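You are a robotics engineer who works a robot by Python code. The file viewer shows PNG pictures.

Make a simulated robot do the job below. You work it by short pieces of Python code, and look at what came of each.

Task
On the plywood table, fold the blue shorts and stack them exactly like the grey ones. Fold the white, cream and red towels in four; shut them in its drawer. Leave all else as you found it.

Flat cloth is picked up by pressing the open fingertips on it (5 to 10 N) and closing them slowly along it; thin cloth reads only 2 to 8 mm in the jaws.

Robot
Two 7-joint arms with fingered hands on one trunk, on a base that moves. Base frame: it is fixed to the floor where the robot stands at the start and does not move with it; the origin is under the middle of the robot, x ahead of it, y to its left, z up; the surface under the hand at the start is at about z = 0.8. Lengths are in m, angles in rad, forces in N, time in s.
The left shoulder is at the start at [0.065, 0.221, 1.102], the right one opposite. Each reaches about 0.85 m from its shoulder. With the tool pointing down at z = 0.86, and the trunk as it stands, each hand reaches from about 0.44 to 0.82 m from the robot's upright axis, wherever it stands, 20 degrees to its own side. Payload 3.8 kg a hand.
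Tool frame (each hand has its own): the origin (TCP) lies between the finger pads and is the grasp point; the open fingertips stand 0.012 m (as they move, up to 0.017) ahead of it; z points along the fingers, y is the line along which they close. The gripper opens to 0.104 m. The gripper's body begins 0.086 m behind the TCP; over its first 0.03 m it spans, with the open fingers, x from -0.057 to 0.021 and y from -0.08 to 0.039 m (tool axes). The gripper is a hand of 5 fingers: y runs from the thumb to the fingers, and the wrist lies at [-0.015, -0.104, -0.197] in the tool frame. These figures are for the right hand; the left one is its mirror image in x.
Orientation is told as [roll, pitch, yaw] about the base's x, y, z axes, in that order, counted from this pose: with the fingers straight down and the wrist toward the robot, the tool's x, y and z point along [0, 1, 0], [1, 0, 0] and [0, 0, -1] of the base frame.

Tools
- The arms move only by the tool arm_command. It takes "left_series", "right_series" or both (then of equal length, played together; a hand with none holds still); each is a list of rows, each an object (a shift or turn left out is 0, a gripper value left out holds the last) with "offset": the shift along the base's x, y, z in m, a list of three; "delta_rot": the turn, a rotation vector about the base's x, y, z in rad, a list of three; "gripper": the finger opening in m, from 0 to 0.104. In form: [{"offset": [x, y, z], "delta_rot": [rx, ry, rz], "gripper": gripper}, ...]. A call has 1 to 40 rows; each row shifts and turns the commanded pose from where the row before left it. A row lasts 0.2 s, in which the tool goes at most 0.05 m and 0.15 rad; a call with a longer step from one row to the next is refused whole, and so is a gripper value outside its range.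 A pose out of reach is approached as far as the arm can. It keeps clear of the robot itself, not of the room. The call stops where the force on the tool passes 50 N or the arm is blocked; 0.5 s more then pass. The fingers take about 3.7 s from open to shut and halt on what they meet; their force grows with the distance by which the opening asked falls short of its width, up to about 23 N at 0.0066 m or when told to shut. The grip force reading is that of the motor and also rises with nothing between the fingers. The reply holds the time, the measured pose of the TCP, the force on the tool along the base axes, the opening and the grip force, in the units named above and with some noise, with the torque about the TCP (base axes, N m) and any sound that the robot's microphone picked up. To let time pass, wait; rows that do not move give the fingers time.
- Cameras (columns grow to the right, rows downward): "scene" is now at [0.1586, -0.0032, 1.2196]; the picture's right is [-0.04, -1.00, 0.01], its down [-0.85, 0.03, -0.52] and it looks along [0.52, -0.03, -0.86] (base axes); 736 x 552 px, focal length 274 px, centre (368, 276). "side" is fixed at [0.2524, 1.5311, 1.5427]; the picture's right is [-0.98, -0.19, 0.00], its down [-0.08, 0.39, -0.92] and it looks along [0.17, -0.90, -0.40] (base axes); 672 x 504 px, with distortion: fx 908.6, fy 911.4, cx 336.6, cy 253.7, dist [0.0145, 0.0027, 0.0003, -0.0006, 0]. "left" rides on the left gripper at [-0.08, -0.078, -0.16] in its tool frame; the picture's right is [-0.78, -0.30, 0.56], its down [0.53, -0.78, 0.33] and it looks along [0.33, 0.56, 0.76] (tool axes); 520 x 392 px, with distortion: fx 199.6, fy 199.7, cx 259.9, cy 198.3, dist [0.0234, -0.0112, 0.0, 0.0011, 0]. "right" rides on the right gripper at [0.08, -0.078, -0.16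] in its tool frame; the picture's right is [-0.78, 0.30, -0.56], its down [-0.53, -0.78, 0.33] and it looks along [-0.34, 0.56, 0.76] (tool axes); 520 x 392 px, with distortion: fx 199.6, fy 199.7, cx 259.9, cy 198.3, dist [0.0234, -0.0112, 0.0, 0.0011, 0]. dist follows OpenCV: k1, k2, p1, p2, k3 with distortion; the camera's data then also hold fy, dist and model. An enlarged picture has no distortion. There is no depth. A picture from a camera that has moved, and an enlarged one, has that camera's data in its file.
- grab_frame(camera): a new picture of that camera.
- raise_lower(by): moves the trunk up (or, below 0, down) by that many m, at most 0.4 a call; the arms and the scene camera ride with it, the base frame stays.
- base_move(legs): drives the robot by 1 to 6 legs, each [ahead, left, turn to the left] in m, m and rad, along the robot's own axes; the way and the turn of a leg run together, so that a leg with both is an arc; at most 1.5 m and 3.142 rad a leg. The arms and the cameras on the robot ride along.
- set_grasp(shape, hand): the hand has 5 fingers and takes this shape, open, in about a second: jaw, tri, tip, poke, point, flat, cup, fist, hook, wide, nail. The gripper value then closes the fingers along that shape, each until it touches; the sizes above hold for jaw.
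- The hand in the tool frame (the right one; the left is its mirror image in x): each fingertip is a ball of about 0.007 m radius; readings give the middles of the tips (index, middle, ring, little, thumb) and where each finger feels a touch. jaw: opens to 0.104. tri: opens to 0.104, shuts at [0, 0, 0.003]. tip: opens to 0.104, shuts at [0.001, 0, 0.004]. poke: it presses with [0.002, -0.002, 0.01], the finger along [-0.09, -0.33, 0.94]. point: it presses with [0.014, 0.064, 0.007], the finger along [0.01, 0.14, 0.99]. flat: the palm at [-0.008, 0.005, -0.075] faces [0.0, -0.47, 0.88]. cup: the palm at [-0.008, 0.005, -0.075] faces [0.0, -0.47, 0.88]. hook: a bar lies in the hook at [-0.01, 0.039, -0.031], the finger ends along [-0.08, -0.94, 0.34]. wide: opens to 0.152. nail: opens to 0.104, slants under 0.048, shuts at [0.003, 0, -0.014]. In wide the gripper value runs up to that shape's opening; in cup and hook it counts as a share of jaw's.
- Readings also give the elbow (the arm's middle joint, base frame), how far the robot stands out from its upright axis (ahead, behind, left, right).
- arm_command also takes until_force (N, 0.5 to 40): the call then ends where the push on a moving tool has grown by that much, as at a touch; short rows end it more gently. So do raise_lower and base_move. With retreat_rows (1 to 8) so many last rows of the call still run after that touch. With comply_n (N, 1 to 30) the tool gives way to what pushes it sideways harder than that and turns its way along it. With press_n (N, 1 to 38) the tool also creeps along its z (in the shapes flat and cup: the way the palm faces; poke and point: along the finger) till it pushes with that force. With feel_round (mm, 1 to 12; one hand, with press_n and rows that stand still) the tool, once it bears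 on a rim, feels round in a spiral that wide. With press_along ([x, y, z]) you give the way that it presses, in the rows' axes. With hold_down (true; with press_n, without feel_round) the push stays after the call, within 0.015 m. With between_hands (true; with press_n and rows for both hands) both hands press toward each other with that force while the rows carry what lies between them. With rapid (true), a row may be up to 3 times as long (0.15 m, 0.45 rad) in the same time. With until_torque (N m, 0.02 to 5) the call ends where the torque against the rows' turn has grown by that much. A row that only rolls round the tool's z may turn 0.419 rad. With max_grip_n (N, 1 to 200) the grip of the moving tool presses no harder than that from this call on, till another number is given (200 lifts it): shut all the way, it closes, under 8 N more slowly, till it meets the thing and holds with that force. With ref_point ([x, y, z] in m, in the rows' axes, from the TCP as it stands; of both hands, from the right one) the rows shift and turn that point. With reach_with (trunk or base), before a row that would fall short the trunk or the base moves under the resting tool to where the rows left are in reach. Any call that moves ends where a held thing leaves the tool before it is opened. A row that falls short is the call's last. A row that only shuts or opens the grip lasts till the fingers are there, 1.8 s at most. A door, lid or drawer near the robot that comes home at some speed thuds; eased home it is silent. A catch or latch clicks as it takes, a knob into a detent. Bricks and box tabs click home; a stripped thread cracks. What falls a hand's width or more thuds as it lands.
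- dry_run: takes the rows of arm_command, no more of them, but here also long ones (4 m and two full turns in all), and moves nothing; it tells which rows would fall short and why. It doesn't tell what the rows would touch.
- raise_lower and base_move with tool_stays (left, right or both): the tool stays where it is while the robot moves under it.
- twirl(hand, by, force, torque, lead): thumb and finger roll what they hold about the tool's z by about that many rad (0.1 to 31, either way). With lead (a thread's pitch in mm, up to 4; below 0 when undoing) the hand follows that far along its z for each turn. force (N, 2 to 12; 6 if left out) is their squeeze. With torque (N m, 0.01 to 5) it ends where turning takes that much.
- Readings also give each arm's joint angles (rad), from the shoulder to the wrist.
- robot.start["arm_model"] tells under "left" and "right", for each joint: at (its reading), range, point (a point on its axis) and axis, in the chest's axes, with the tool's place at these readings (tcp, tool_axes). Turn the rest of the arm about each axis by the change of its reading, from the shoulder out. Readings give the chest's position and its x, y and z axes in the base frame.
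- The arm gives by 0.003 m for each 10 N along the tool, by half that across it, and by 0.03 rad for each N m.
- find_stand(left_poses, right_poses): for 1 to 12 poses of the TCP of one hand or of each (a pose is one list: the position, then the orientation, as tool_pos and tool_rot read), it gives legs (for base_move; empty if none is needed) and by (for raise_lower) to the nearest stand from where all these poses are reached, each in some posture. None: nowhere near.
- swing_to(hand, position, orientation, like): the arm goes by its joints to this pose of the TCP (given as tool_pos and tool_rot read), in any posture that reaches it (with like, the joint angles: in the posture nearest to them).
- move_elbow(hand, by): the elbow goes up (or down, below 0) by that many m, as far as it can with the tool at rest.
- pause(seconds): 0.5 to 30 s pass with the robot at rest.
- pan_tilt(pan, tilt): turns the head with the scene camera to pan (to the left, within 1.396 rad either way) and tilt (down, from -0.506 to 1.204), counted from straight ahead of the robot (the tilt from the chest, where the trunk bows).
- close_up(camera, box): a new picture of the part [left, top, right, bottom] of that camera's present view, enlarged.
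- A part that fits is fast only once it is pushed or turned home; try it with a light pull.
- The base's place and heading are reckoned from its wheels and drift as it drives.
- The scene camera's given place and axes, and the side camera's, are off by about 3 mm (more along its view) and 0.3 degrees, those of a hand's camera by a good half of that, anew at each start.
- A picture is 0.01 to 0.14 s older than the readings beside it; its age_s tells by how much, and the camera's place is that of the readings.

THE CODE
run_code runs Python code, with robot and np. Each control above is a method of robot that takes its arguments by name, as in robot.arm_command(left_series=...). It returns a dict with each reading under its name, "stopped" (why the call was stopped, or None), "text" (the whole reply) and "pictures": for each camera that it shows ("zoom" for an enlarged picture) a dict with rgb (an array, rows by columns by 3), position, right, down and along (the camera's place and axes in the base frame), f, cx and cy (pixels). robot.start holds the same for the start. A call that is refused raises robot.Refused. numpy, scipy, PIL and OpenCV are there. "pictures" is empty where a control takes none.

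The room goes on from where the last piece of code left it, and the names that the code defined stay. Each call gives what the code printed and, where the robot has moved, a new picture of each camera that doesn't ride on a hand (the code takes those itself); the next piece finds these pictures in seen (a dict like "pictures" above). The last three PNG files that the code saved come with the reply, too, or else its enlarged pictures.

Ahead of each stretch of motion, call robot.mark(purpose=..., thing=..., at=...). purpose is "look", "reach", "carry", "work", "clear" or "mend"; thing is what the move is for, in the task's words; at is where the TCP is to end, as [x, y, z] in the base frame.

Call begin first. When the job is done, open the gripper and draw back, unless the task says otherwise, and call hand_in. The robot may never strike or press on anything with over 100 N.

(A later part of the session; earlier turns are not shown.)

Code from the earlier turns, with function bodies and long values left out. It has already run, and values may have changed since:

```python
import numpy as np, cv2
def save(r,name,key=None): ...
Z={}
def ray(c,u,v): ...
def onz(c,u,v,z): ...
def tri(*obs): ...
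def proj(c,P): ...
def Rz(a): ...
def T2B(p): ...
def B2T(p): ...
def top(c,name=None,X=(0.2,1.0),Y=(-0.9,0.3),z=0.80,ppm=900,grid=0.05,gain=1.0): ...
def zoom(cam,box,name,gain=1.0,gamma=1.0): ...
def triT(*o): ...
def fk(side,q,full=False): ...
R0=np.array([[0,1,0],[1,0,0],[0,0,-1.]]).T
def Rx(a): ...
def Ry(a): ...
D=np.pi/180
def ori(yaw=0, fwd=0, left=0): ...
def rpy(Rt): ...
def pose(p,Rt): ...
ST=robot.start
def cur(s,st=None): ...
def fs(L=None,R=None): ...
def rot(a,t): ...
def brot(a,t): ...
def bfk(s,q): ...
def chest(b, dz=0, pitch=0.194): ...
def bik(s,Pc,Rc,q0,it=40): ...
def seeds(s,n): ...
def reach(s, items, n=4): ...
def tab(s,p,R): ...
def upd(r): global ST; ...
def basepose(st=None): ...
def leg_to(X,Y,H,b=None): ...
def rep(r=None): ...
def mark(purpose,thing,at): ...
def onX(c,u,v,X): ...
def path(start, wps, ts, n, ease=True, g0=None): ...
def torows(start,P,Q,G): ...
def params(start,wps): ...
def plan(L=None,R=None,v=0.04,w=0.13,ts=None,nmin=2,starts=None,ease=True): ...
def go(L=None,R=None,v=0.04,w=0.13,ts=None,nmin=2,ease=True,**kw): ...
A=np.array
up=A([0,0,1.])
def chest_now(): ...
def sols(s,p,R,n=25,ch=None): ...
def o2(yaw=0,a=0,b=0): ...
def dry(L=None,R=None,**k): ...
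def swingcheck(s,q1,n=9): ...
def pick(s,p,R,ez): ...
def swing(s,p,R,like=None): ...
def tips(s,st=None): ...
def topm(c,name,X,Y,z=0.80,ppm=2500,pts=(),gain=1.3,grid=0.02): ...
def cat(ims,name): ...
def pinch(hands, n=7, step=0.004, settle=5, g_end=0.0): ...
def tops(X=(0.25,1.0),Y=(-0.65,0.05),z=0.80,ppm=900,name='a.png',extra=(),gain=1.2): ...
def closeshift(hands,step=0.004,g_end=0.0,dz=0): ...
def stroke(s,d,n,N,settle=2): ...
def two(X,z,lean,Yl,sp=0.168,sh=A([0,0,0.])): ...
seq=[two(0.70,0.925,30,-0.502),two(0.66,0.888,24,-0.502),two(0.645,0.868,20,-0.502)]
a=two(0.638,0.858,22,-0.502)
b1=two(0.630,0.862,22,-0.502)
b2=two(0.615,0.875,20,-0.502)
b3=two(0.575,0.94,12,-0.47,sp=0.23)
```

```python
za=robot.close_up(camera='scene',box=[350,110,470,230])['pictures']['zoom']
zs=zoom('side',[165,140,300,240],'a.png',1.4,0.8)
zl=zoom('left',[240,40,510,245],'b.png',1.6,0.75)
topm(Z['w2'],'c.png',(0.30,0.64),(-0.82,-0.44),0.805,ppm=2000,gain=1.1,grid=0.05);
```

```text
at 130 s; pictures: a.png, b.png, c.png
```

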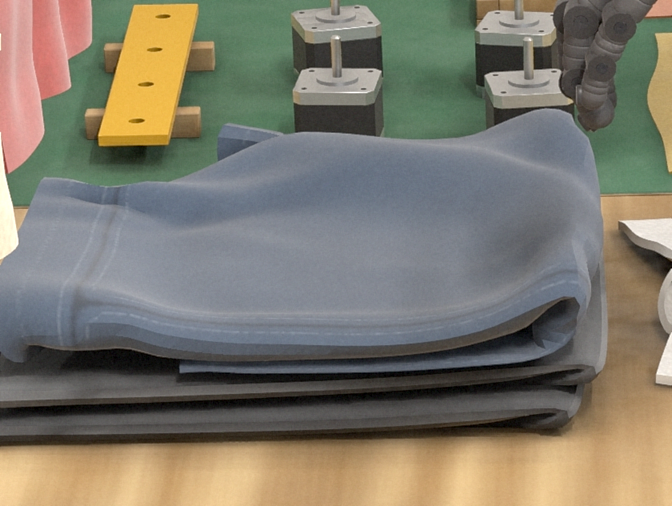

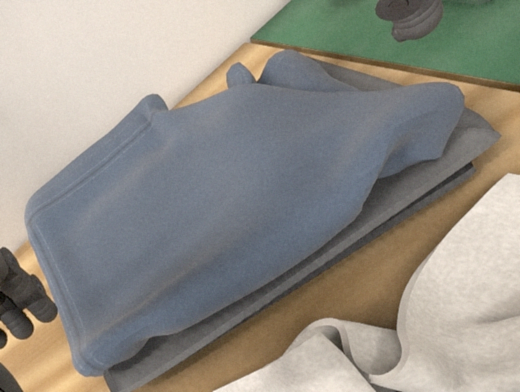

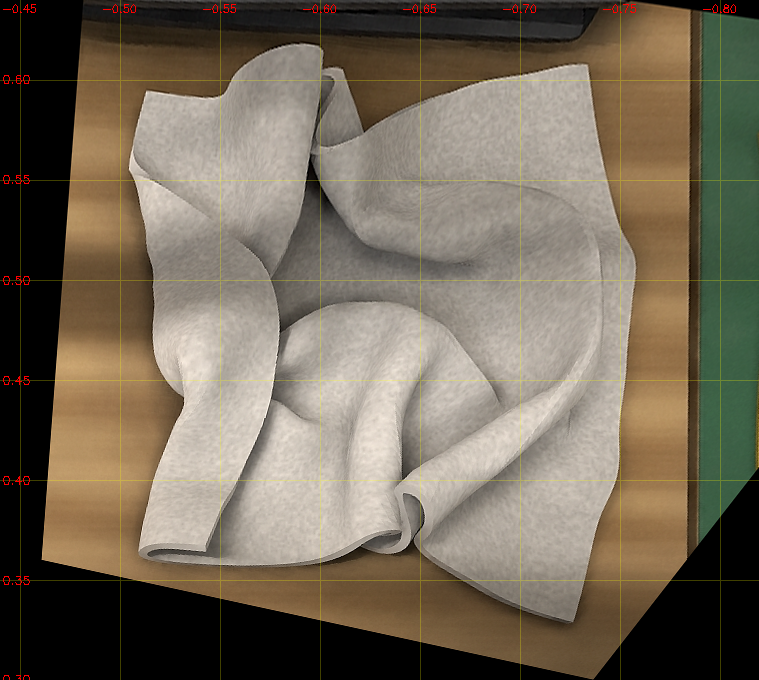

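```python
oL=o2(-95,0,-2);oR=o2(86,0,5)
gl=A([0.567,-0.724,0.815]);gr=A([0.367,-0.720,0.818])
Lw=[(A([0.57,-0.62,0.93]),o2(-55),0.05),(gl+0.035*up,oL,0.046),(gl,oL,0.046)]
Rw=[(A([0.45,-0.73,0.925]),o2(60),0.05),(gr+0.035*up,oR,0.046),(gr,oR,0.046)]
r=robot.dry_run(**plan(Lw,Rw));print(r['text'][:900])
L2=[(A([0.56,-0.70,1.0]),o2(-90)),(A([0.56,-0.69,1.22]),o2(-90,20))]
R2=[(A([0.36,-0.70,1.0]),o2(90)),(A([0.36,-0.69,1.22]),o2(90,-20))]
r=robot.dry_run(**plan(Lw[1:]+L2,Rw[1:]+R2,v=0.05,w=0.15));print(r['text'][:900])
```

```text
every row is in reach
left fingertips at the last pose, as now bent (base frame): [[0.732, -0.595, 0.809], [0.749, -0.591, 0.809], [0.765, -0.59, 0.813], [0.781, -0.589, 0.825], [0.726, -0.52, 0.813]]
right fingertips at the last pose, as now bent (base frame): [[0.524, -0.569, 0.817], [0.541, -0.566, 0.817], [0.558, -0.563, 0.82], [0.572, -0.558, 0.833], [0.544, -0.641, 0.811]]
left hand would fall short: row 27, 28, 29 (row 27: the arm would meet the robot's body; short by 0.009 m and 0.017 rad; the last pose is in reach with the trunk moved by 0.05 m; with reach_with the robot looks for a place from which the rows are in reach)
left fingertips at the last pose, as now bent (base frame): [[0.722, -0.563, 1.214], [0.737, -0.558, 1.22], [0.75, -0.556, 1.229], [0.761, -0.555, 1.246], [0.708, -0.49, 1.217]]
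right fingertips at the last pose, as now bent (base frame): [[0.509, -0.542, 1.213], [0.525, -0.538, 1.219], [0.539, -0.534, 1.228], [0.548, -0.529, 1.245], [0.533, -0.613, 1.216]]
at 130 s; pictures: scene, side
```

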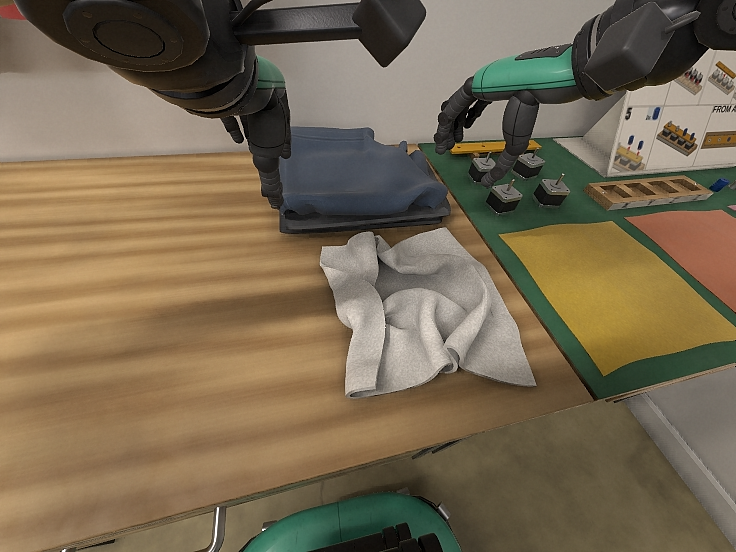

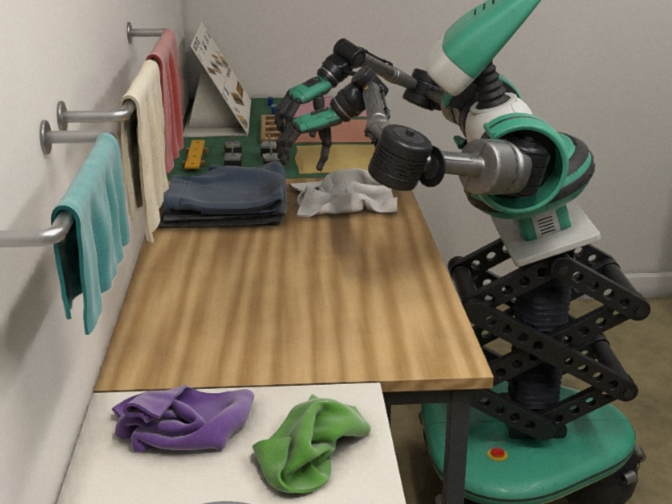

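```python
mark('reach','white towel',gr)
go(Lw[:2],Rw[:2])
hl=robot.grab_frame(camera='left')['pictures']['left'];hr=robot.grab_frame(camera='right')['pictures']['right']
cat([topm(hl,None,(0.46,0.66),(-0.82,-0.62),0.803,gain=1.2,pts=tips('left')),topm(hr,None,(0.28,0.48),(-0.82,-0.62),0.803,gain=1.2,pts=tips('right'))],'a.png')
```

```text
t 134.2 stopped None base [ 0.048 -0.465 -0.04 ]
left [ 0.5685 -0.7244  0.85  ] rpyT [ -0.1   1.8 -95. ] F [ 0.4 -0.2  0. ] w 0.046 g 0.0 elb [ 0.44 -0.34  1.01]
right [ 0.3671 -0.7198  0.8522] rpyT [-0.2 -4.9 86. ] F [-0.   0.2 -0.1] w 0.0464 g 0.1 elb [ 0.07 -0.97  1.04]
at 134 s; pictures: scene, side, a.png
```

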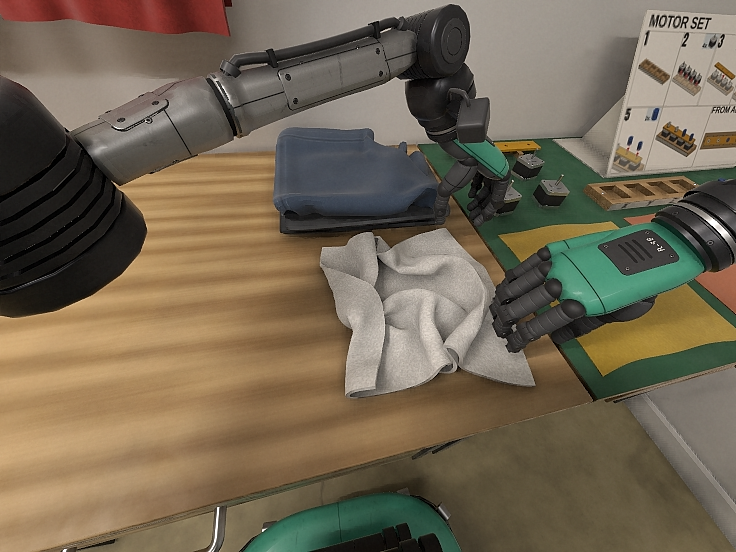

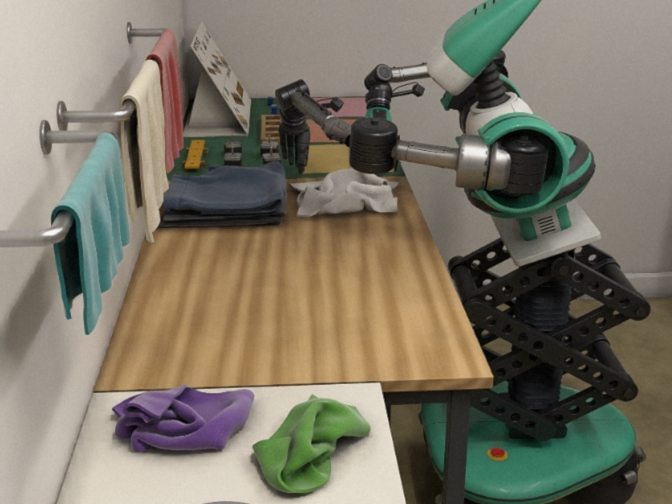

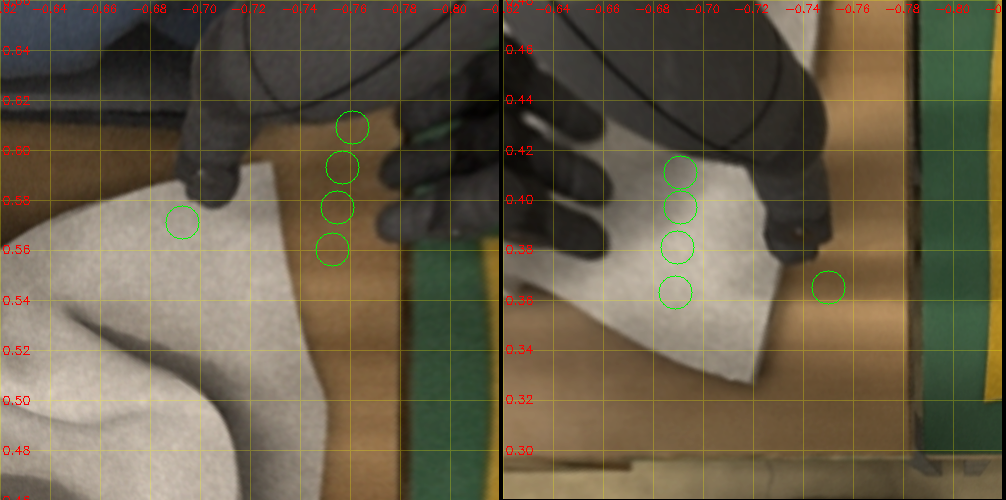

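```python
go([(A([0.562,-0.720,0.813]),oL)],[(A([0.364,-0.714,0.817]),oR)],v=0.02)
r=pinch({'left':-1,'right':1},settle=4,n=7)
zoom('left',[190,150,350,305],'a.png');zoom('right',[180,150,340,305],'b.png');
```

```text
t 135.1 stopped None base [ 0.048 -0.465 -0.04 ]
left [ 0.561  -0.7197  0.8127] rpyT [ -0.    2.3 -95. ] F [-0.2  0.1  0. ] w 0.046 g 0.0 elb [ 0.44 -0.33  0.99]
right [ 0.3643 -0.7145  0.8166] rpyT [-0.1 -4.9 86. ] F [0.  0.4 0.1] w 0.0464 g 0.0 elb [ 0.07 -0.97  1.04]
t 139.2 stopped None base [ 0.048 -0.465 -0.04 ]
left [ 0.5621 -0.6982  0.8084] rpyT [  0.1   1.8 -95. ] F [-1.  -2.9  7.6] w 0.0105 g 22.9 elb [ 0.45 -0.3   0.99]
right [ 0.3647 -0.6908  0.8135] rpyT [-0.2 -5.  86. ] F [ 0.1 -1.6  9.7] w 0.0051 g 22.8 elb [ 0.09 -0.98  1.03]
at 139 s; pictures: scene, side, a.png, b.png
```

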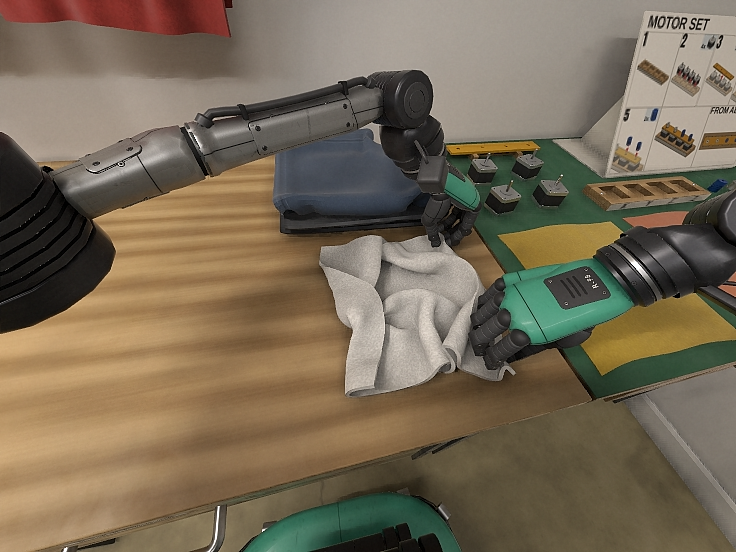

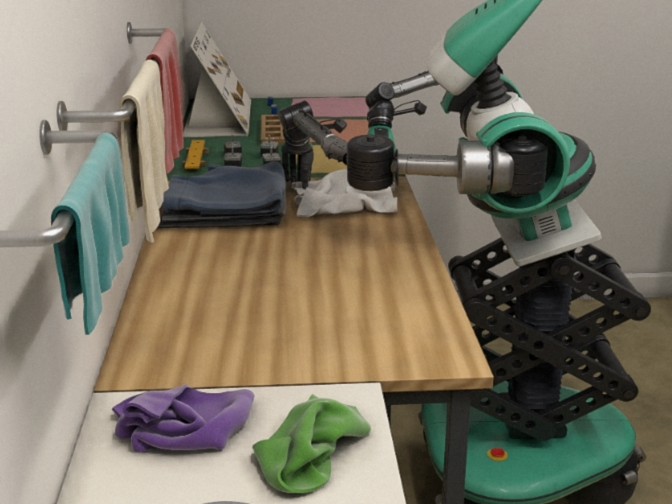

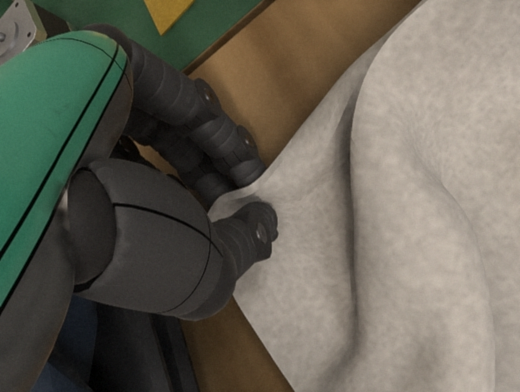

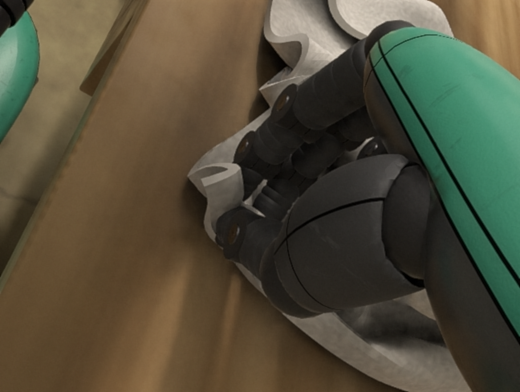

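```python
mark('work','white towel',[0.36,-0.67,1.22])
go([(A([0.560,-0.68,0.88]),o2(-92)),(A([0.558,-0.665,1.02]),o2(-90))],[(A([0.360,-0.678,0.884]),o2(88)),(A([0.355,-0.665,1.024]),o2(90))],v=0.03)
if ST['stopped'] is None:
    upd(robot.raise_lower(by=0.2));rep();c,CR=chest_now();print(c,np.arcsin(-CR[2,0]),ST['trunk travel left (down, up)'])
zoom('side',[240,20,460,240],'c.png');
```

```text
t 141.5 stopped None base [ 0.048 -0.465 -0.04 ]
left [ 0.5589 -0.6638  1.0165] rpyT [ -0.2   0.4 -90.2] F [-0.1 -0.2 -0.4] w 0.0062 g 23.5 elb [ 0.44 -0.29  1.09]
right [ 0.355  -0.6657  1.0212] rpyT [ 0.1  0.1 89.8] F [-0.1  0.4  0. ] w 0.0016 g 23.3 elb [ 0.22 -0.97  1.01]
t 144.9 stopped None base [ 0.048 -0.465 -0.04 ]
left [ 0.5598 -0.6639  1.2141] rpyT [  0.2   0.4 -90. ] F [ 0.3 -0.1 -0.3] w 0.0062 g 23.1 elb [ 0.35 -0.37  1.27]
right [ 0.356  -0.6655  1.2199] rpyT [ 0.2 -0.2 89.9] F [-0.   0.3 -0.1] w 0.0016 g 22.6 elb [ 0.22 -0.93  1.18]
[ 0.03845729 -0.46576188  1.2236    ] 0.07065878124244038 [-0.295, 0.162]
at 146 s; pictures: scene, side, c.png
```

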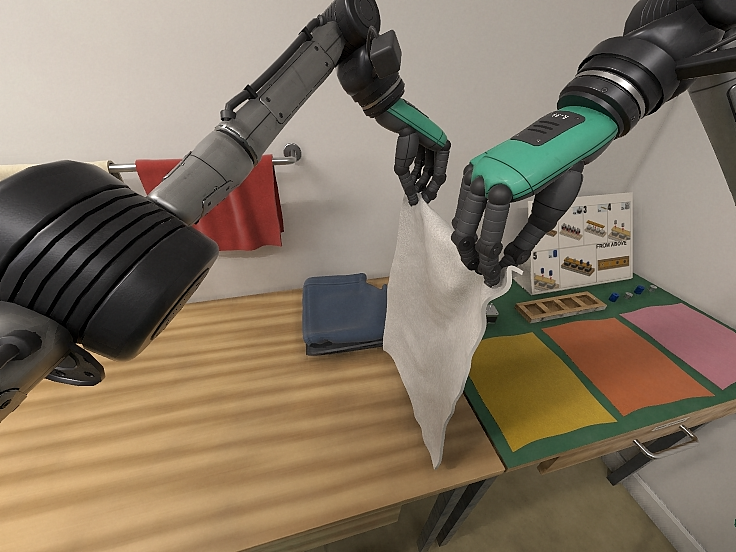

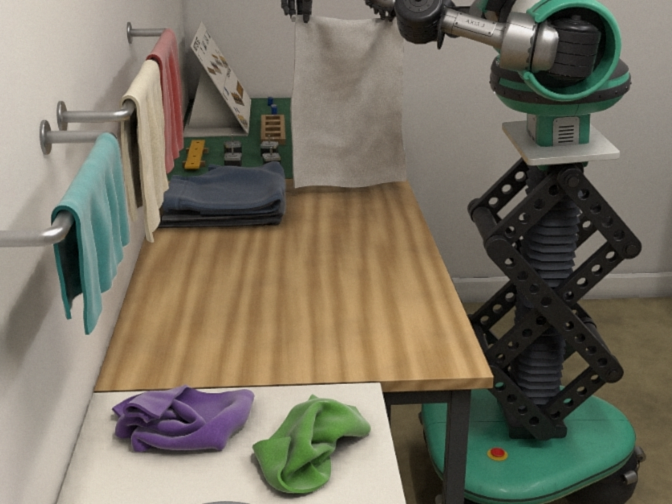

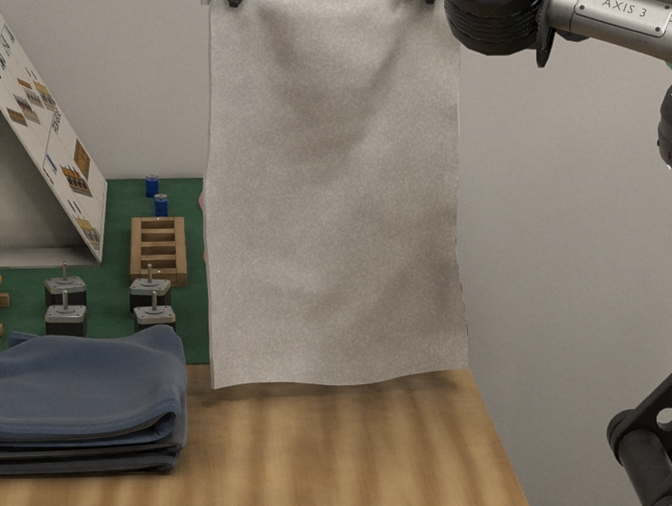

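```python
S=seen['scene'];Dd=seen['side']
print(triT((S,384,348),(Dd,294,188)),triT((S,435,468),(Dd,405,181)))
zz=zoom('scene',[330,150,570,480],'a.png');
zr=zoom('scene',[0,130,320,280],'b.png');
```

```text
(array([ 0.6  , -0.644,  0.821]), [0.0016, 0.0016]) (array([ 0.328, -0.656,  0.827]), [0.0023, 0.0023])
at 148 s; pictures: a.png, b.png
```

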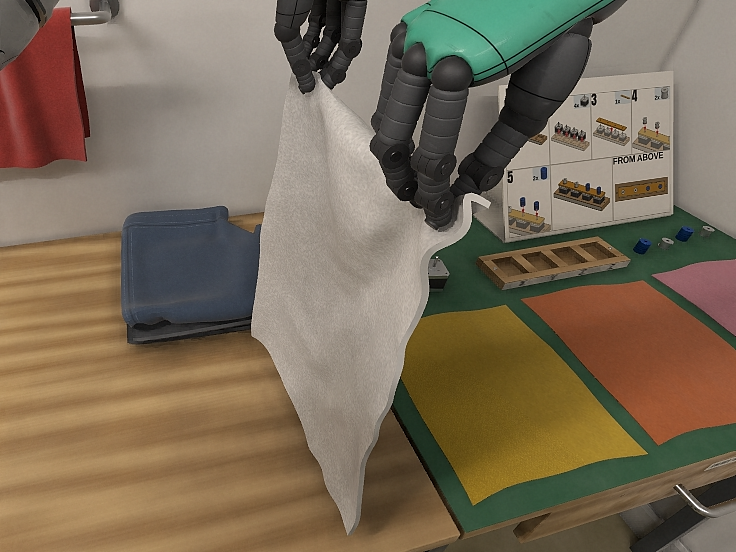

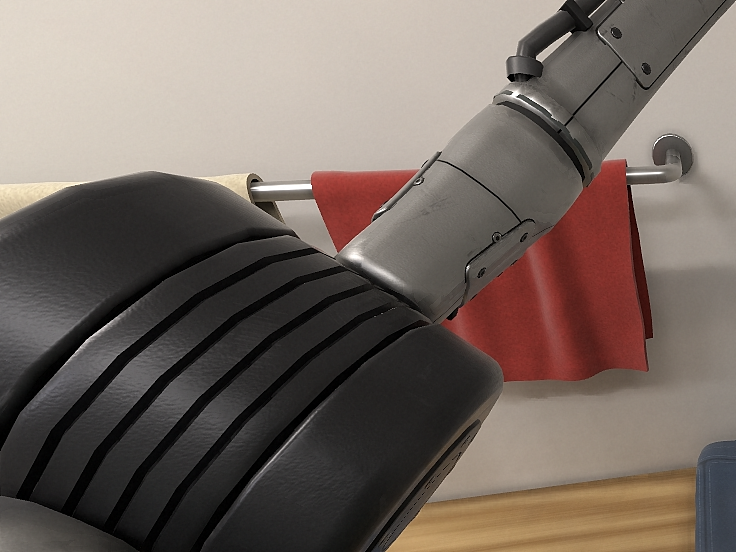

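```python
def wt(Y,z,b=0,dx=0): return (A([0.554+dx,Y,z]),o2(-90,0,-b)),(A([0.348+dx,Y-0.003,z+0.005]),o2(90,0,b))
seq=[wt(-0.682,1.20),wt(-0.672,1.18),wt(-0.63,1.145),wt(-0.55,1.06),wt(-0.465,0.968)]
seq2=[wt(-0.50,0.935),wt(-0.575,0.885),wt(-0.632,0.825)]
r=robot.dry_run(**plan([s[0] for s in seq+seq2],[s[1] for s in seq+seq2]));print(r['text'][:600])
if 'every row' in r['text']:
    mark('work','white towel',seq[-1][1][0])
    go([s[0] for s in seq],[s[1] for s in seq],v=0.022)
    tops(X=(0.25,0.70),Y=(-0.82,-0.37),ppm=1300,extra=())
```

```text
every row is in reach
left fingertips at the last pose, as now bent (base frame): [[0.692, -0.485, 0.823], [0.708, -0.48, 0.823], [0.722, -0.471, 0.827], [0.737, -0.469, 0.839], [0.692, -0.469, 0.826]]
right fingertips at the last pose, as now bent (base frame): [[0.484, -0.52, 0.827], [0.505, -0.517, 0.827], [0.522, -0.517, 0.831], [0.536, -0.511, 0.843], [0.495, -0.533, 0.829]]
t 152.4 stopped None base [ 0.048 -0.465 -0.04 ]
left [ 0.5535 -0.4637  0.9704] rpyT [ -0.1  -0.2 -90.2] F [-1.3 -0.4 -0.3] w 0.0062 g 23.1 elb [ 0.34 -0.13  1.12]
right [ 0.3467 -0.4678  0.9735] rpyT [ 0.   0.3 90.2] F [1.  0.2 0.3] w 0.0016 g 23.2 elb [ 0.25 -0.86  1.06]
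at 153 s; pictures: scene, side, a.png
```

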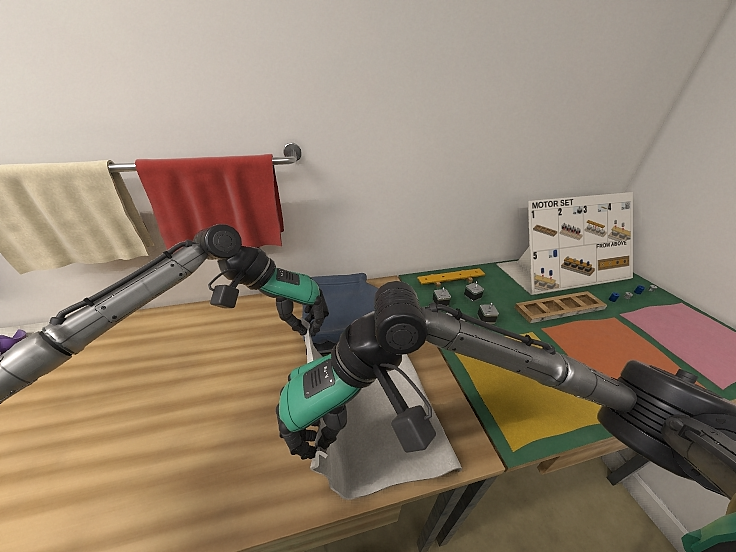

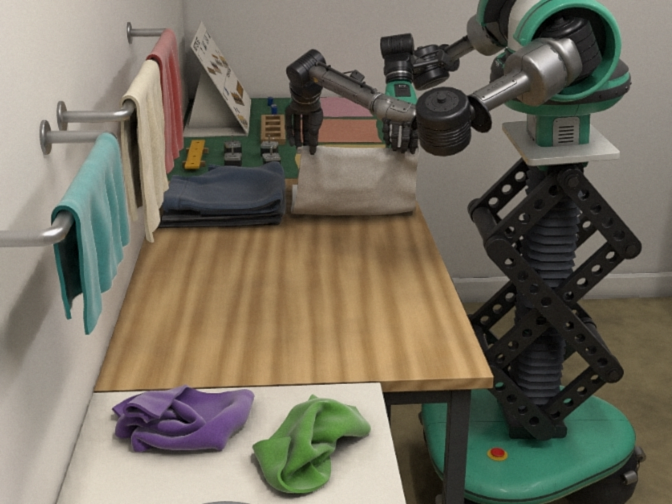

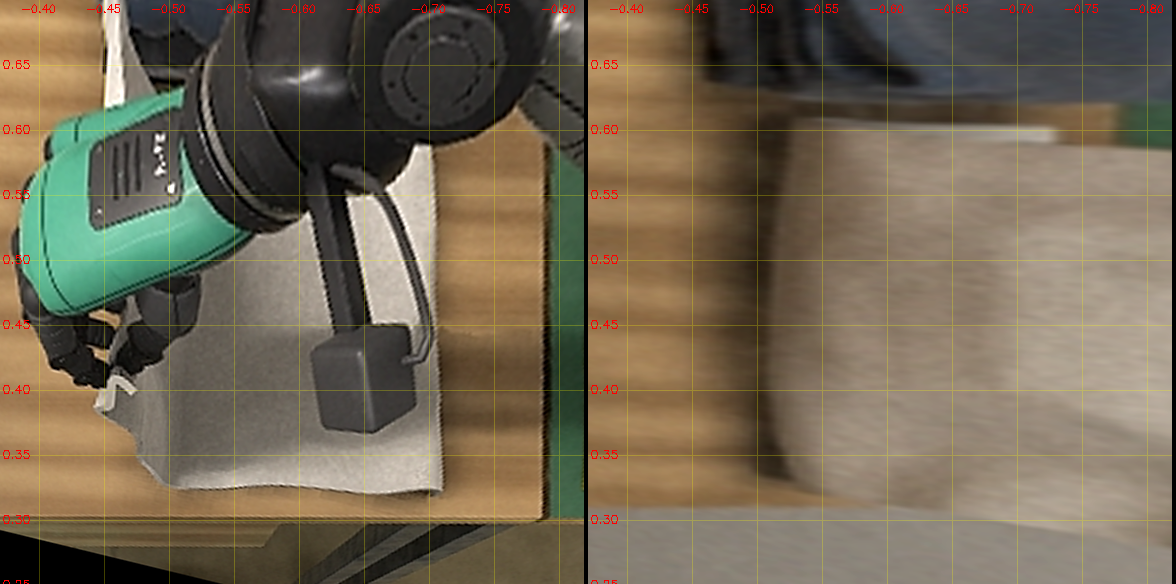

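```python
def wt(Y,z,b=0,dx=0,yl=-90): return (A([0.556+dx,Y+0.003,z]),o2(yl,0,-b)),(A([0.354+dx,Y-0.003,z+0.005]),o2(90,0,b))
seq2=[wt(-0.52,0.955),wt(-0.60,0.912,yl=-88),wt(-0.652,0.855,yl=-85),wt(-0.668,0.824,yl=-84)]
r=robot.dry_run(**plan([s[0] for s in seq2],[s[1] for s in seq2]));print(r['text'][:600])
if 'every row' in r['text']:
    mark('work','white towel',seq2[-1][1][0])
    go([s[0] for s in seq2],[s[1] for s in seq2],v=0.022)
    hl=robot.grab_frame(camera='left')['pictures']['left'];hr=robot.grab_frame(camera='right')['pictures']['right']
    cat([topm(hl,None,(0.28,0.64),(-0.78,-0.46),0.805,ppm=1600,gain=1.2,pts=tips('left')),topm(hr,None,(0.28,0.64),(-0.78,-0.46),0.805,ppm=1600,gain=1.2,pts=tips('right'))],'a.png')
```

```text
every row is in reach
left fingertips at the last pose, as now bent (base frame): [[0.704, -0.518, 0.819], [0.72, -0.511, 0.819], [0.733, -0.5, 0.823], [0.748, -0.497, 0.835], [0.703, -0.501, 0.822]]
right fingertips at the last pose, as now bent (base frame): [[0.5, -0.554, 0.826], [0.521, -0.55, 0.826], [0.539, -0.551, 0.829], [0.553, -0.545, 0.841], [0.511, -0.566, 0.828]]
t 156.3 stopped None base [ 0.048 -0.465 -0.04 ]
left [ 0.555  -0.6661  0.8228] rpyT [  0.    0.1 -84. ] F [-0.3 -0.  -0.2] w 0.0062 g 22.8 elb [ 0.34 -0.33  1.1 ]
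right [ 0.3542 -0.6711  0.8299] rpyT [ 0.   0.1 90. ] F [0.5 0.8 0.6] w 0.0016 g 22.9 elb [ 0.11 -0.96  1.12]
at 156 s; pictures: scene, side, a.png
```

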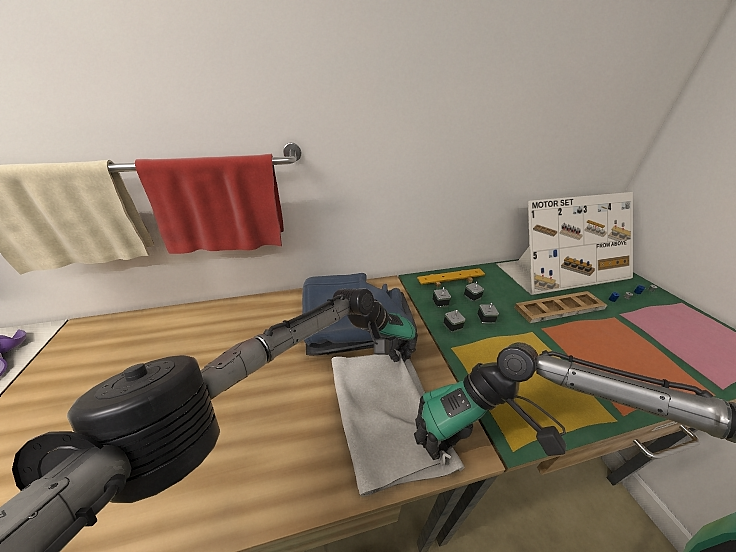

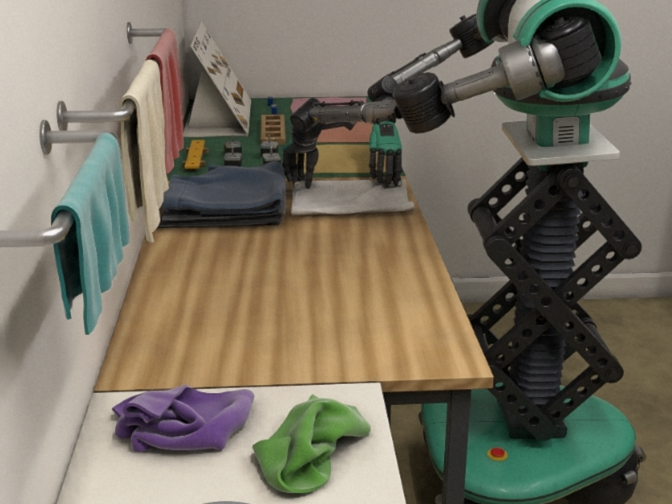

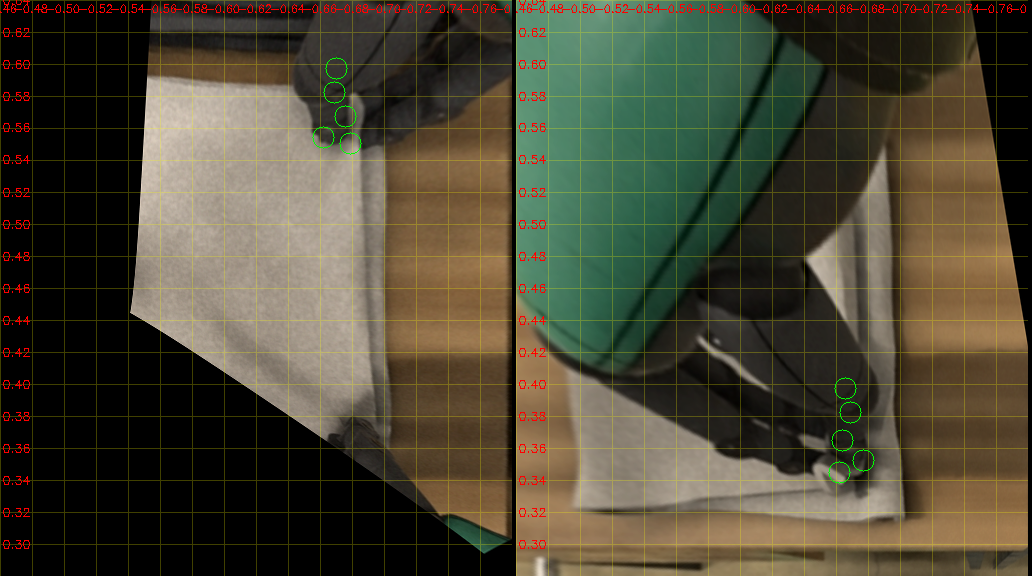

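```python
mark('clear','white towel',[0.40,-0.66,0.93])
pL,RL=cur('left');pR,RR=cur('right')
Lw=[(pL+A([0,-0.006,0]),RL,0.022),(pL+A([0,-0.016,0.006]),RL,0.04),(A([0.56,-0.62,0.92]),o2(-60,0,0),0.05)]
Rw=[(pR+A([0,-0.007,-0.002]),RR,0.02),(pR+A([0,-0.018,0.004]),RR,0.04),(A([0.40,-0.70,0.93]),o2(65,0,0),0.05)]
go(Lw,Rw,ts=[0.3,0.55,1],nmin=14,ease=False)
zoom('scene',[300,335,500,515],'b.png');
tops(X=(0.25,0.70),Y=(-0.82,-0.37),ppm=1300,z=0.805)
```

```text
t 159.7 stopped None base [ 0.048 -0.465 -0.04 ]
left [ 0.5614 -0.6196  0.9203] rpyT [  0.1  -0.1 -59.7] F [ 0.2 -0.1 -0.3] w 0.0491 g 0.1 elb [ 0.37 -0.23  1.16]
right [ 0.4    -0.7002  0.9297] rpyT [ 0.1  0.  65.1] F [-0.   0.3 -0.1] w 0.0499 g 0.1 elb [ 0.1  -0.98  1.19]
at 160 s; pictures: scene, side, b.png, a.png
```

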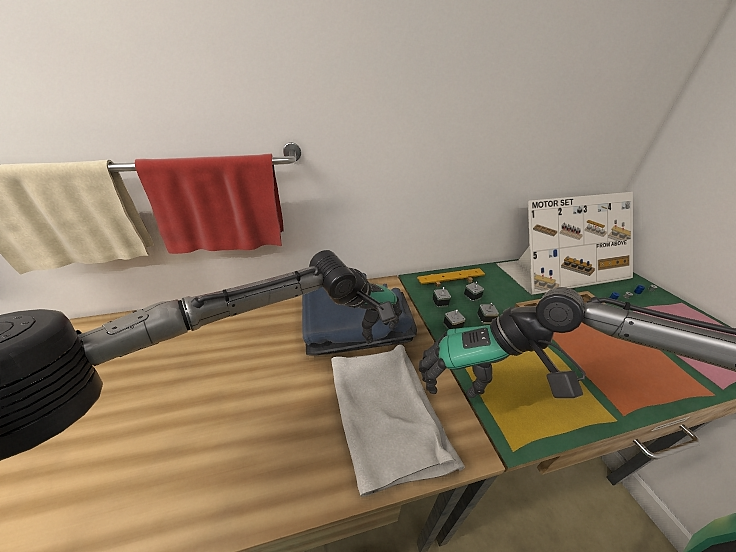

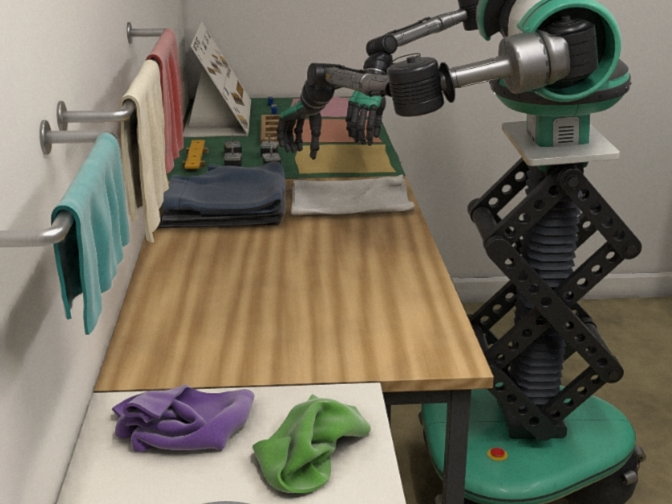

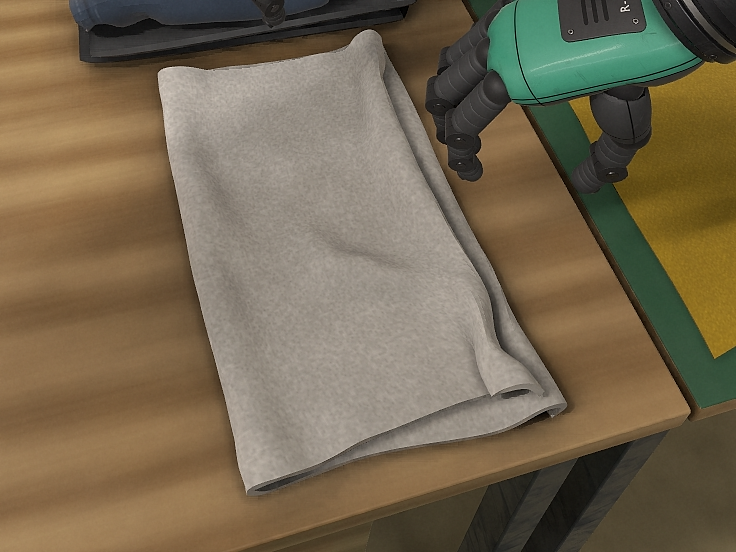

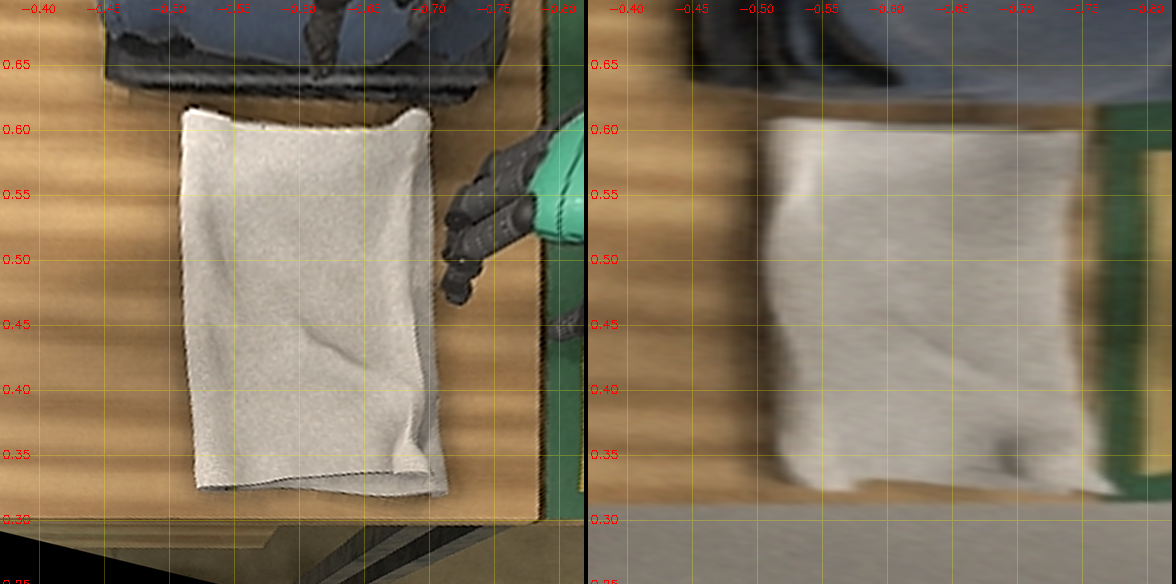

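```python
Z['rA']=zoom('scene',[110,125,320,283],'a.png')
Z['rS']=zoom('side',[100,10,220,190],'b.png')
mark('reach','red towel',[0.84,-0.42,1.24])
upd(robot.base_move(legs=[leg_to(0.075,-0.315,0)]));rep()
```

```text
t 161.7 stopped None base [ 0.078 -0.322  0.001]
left [ 0.5938 -0.4539  0.9212] rpyT [  0.1  -0.1 -57.5] F [ 0.1  0.2 -0.1] w 0.0491 g 0.1 elb [ 0.39 -0.07  1.16]
right [ 0.4361 -0.5409  0.9293] rpyT [ 0.1  0.  67.5] F [-0.2  0.3 -0.1] w 0.0499 g 0.0 elb [ 0.15 -0.83  1.19]
at 162 s; pictures: scene, side, a.png, b.png
```

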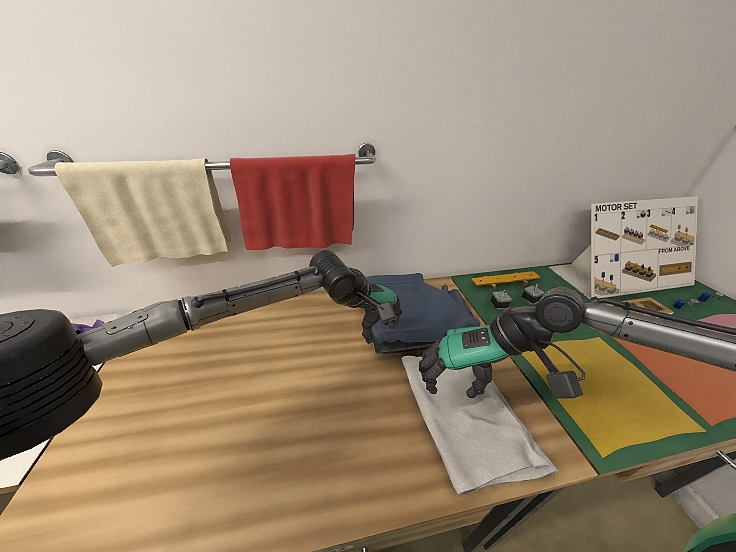

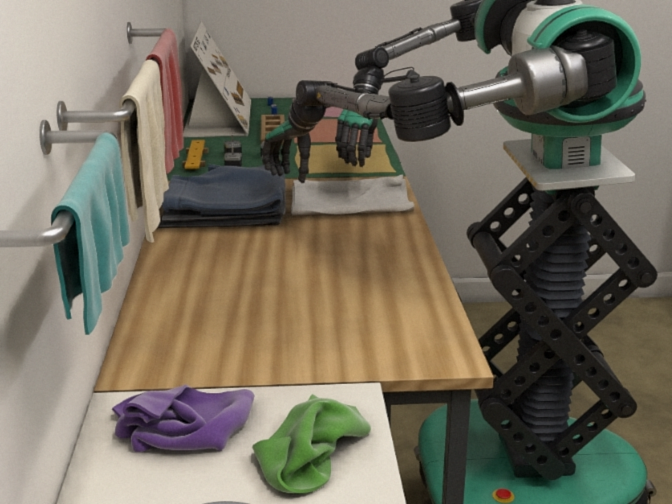

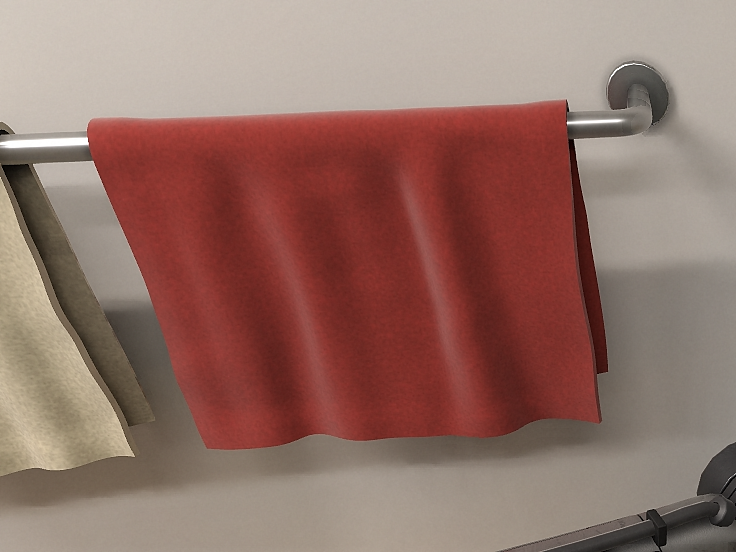

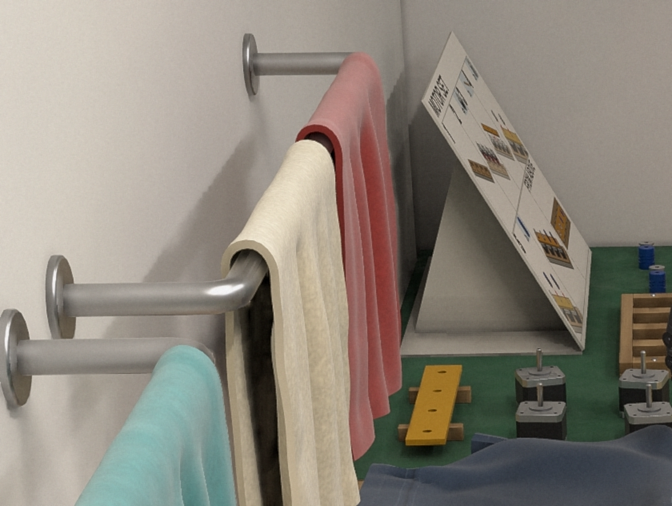

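```python
rB=zoom('scene',[190,125,400,283],'a.png');rA=Z['rA'];rS=Z['rS']
print('red top-left apex',triT((rA,90,118),(rS,318,125)))
print('cream top-left apex',triT((Z['r1'],90,43),(rS,250,240)))
print('red FR',triT((rA,601,422),(rS,401,388)),' FL',triT((rA,205,449),(rS,357,458)))
for X in (0.86,0.87,0.88): print(X,'red BR',onX(rA,608,372,X),'cream BR',onX(rA,155,421,X))
for X in (0.82,0.83,0.84): print(X,'red FR',onX(rA,601,422,X),'red FL',onX(rA,205,449,X),'cream FR',onX(rA,134,456,X))
print('rail',onX(rA,50,133,0.85),onX(rA,50,162,0.85),onX(rA,590,111,0.85),onX(rA,590,137,0.85),onX(rA,567,100,0.85),onX(rA,90,118,0.85))
print(proj(rS,T2B([[0.85,0.12,1.226],[0.85,-0.19,1.226]])))
```

```text
red top-left apex (array([ 0.844, -0.176,  1.235]), [0.0028, 0.0028])
cream top-left apex (array([0.842, 0.121, 1.236]), [0.0036, 0.0036])
red FR (array([ 0.836, -0.421,  1.001]), [0.0115, 0.0115])  FL (array([ 0.834, -0.16 ,  1.024]), [0.0012, 0.0012])
0.86 red BR [ 0.86  -0.433  1.043] cream BR [ 0.86  -0.126  1.037]
0.87 red BR [ 0.87  -0.433  1.038] cream BR [ 0.87  -0.121  1.033]
0.88 red BR [ 0.88  -0.432  1.034] cream BR [ 0.88  -0.116  1.028]
0.82 red FR [ 0.82  -0.425  1.023] red FL [ 0.82  -0.168  1.033] cream FR [ 0.82  -0.125  1.033]
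0.83 red FR [ 0.83  -0.424  1.017] red FL [ 0.83  -0.163  1.027] cream FR [ 0.83  -0.12   1.027]
0.84 red FR [ 0.84  -0.423  1.012] red FL [ 0.84  -0.158  1.022] cream FR [ 0.84  -0.114  1.022]
rail [ 0.85  -0.151  1.229] [ 0.85  -0.144  1.214] [ 0.85  -0.452  1.23 ] [ 0.85  -0.449  1.215] [ 0.85  -0.439  1.237] [ 0.85  -0.174  1.237]
[[236.01141752 252.40065677]
 [310.46252406 130.63336229]]
at 162 s; pictures: a.png
```

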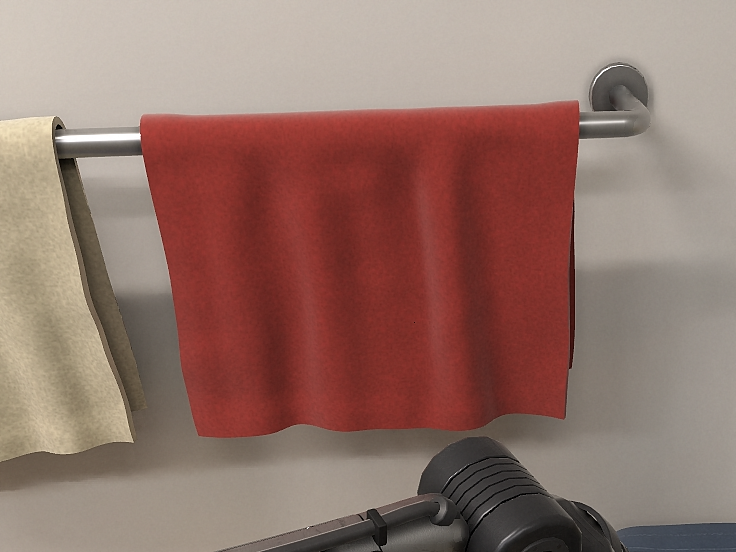

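```python
def o3(fwd,a=0,yaw=0): return Ry(-fwd*D)@Rx(a*D)@Rz(yaw*D)@R0
LEAN=42;zt=A([np.sin(LEAN*D),0,-np.cos(LEAN*D)])
RAIL=A([0.843,0,1.223])
def rp(d,Yl,Yr,g=None,rail=None):
    c=(RAIL if rail is None else rail)+zt*d
    return (c+A([0,Yl,0]),o3(LEAN,-8),g),(c+A([0,Yr,0]),o3(LEAN,8),g)
Yl,Yr=-0.203,-0.410
Lw=[(A([0.66,-0.26,1.12]),o3(18,0,-22),0.052),rp(-0.075,Yl,Yr)[0],rp(-0.04,Yl,Yr)[0]]
Rw=[(A([0.60,-0.48,1.12]),o3(18,0,28),0.052),rp(-0.075,Yl,Yr)[1],rp(-0.04,Yl,Yr)[1]]
def hp(X,z,lean,Yl,Yr,a=8): return (A([X,Yl,z]),o3(lean,-a)),(A([X,Yr,z]),o3(lean,a))
seq=[rp(0.012,Yl,Yr),hp(0.72,1.30,40,Yl,Yr),hp(0.62,1.2,25,Yl,Yr),hp(0.62,1.01,10,Yl,Yr),hp(0.44,0.825,0,Yl,Yr)]
r=robot.dry_run(**plan(Lw+[s[0] for s in seq],Rw+[s[1] for s in seq],v=0.05,w=0.15));print(r['text'][:700])
```

```text
Traceback (most recent call last):
  File "code61", line 13, in <module>
    r=robot.dry_run(**plan(Lw+[s[0] for s in seq],Rw+[s[1] for s in seq],v=0.05,w=0.15));print(r['text'][:700])
                      ~~~~^^^^^^^^^^^^^^^^^^^^^^^^^^^^^^^^^^^^^^^^^^^^^^^^^^^^^^^^^^^^^
  File "code13", line 34, in plan
    rows=torows(st,*path(st,wps,params(st,wps) if ts is None else ts,n,ease,ST[s+'_grip_width']));out[s+'_series']=rows
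                    ~~~~^^^^^^^^^^^^^^^^^^^^^^^^^^^^^^^^^^^^^^^^^^^^^^^^^^^^^^^^^^^^^^^^^^^^^^^^
  File "code13", line 10, in path
    Q=Slerp(t,Ro.from_matrix(Rs))(np.clip(u,0,1)).as_matrix()
      ~~~~~~~~~~~~~~~~~~~~~~~~~~~^^^^^^^^^^^^^^^^
ValueError: Interpolation times must be within the range [0.0, 0.9999999999999999], both inclusive.
at 162 s; pictures: none, as the robot has not moved
```

```python
_params=params
def params(start,wps):
    t=_params(start,wps);t[-1]=1.0;return t
r=robot.dry_run(**plan(Lw+[s[0] for s in seq],Rw+[s[1] for s in seq],v=0.05,w=0.15));print(r['text'][:700])
if 'every row' in r['text']:
    mark('reach','red towel',Rw[-1][0])
    go(Lw,Rw)
    zoom('side',[110,0,260,112],'a.png');
    hl=zoom('left',[150,100,370,300],'b.png',1.2,0.8);hr=zoom('right',[150,100,370,300],'c.png',1.2,0.8)
```

```text
every row is in reach
left fingertips at the last pose, as now bent (base frame): [[0.509, -0.084, 0.822], [0.505, -0.068, 0.819], [0.501, -0.052, 0.821], [0.498, -0.035, 0.831], [0.445, -0.094, 0.822]]
right fingertips at the last pose, as now bent (base frame): [[0.557, -0.271, 0.822], [0.562, -0.287, 0.82], [0.567, -0.304, 0.822], [0.573, -0.319, 0.831], [0.497, -0.293, 0.823]]
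t 166.3 stopped None base [ 0.078 -0.322  0.001]
left [ 0.8156 -0.2033  1.2525] rpyT [ -8.2 -41.8   0.1] F [ 0.4 -0.1 -0.4] w 0.0507 g 0.0 elb [0.36 0.04 1.24]
right [ 0.8165 -0.4102  1.2528] rpyT [  8.2 -41.9   0. ] F [-0.3  0.2  0.1] w 0.0515 g 0.1 elb [ 0.38 -0.62  1.16]
at 166 s; pictures: scene, side, a.png, b.png, c.png
```

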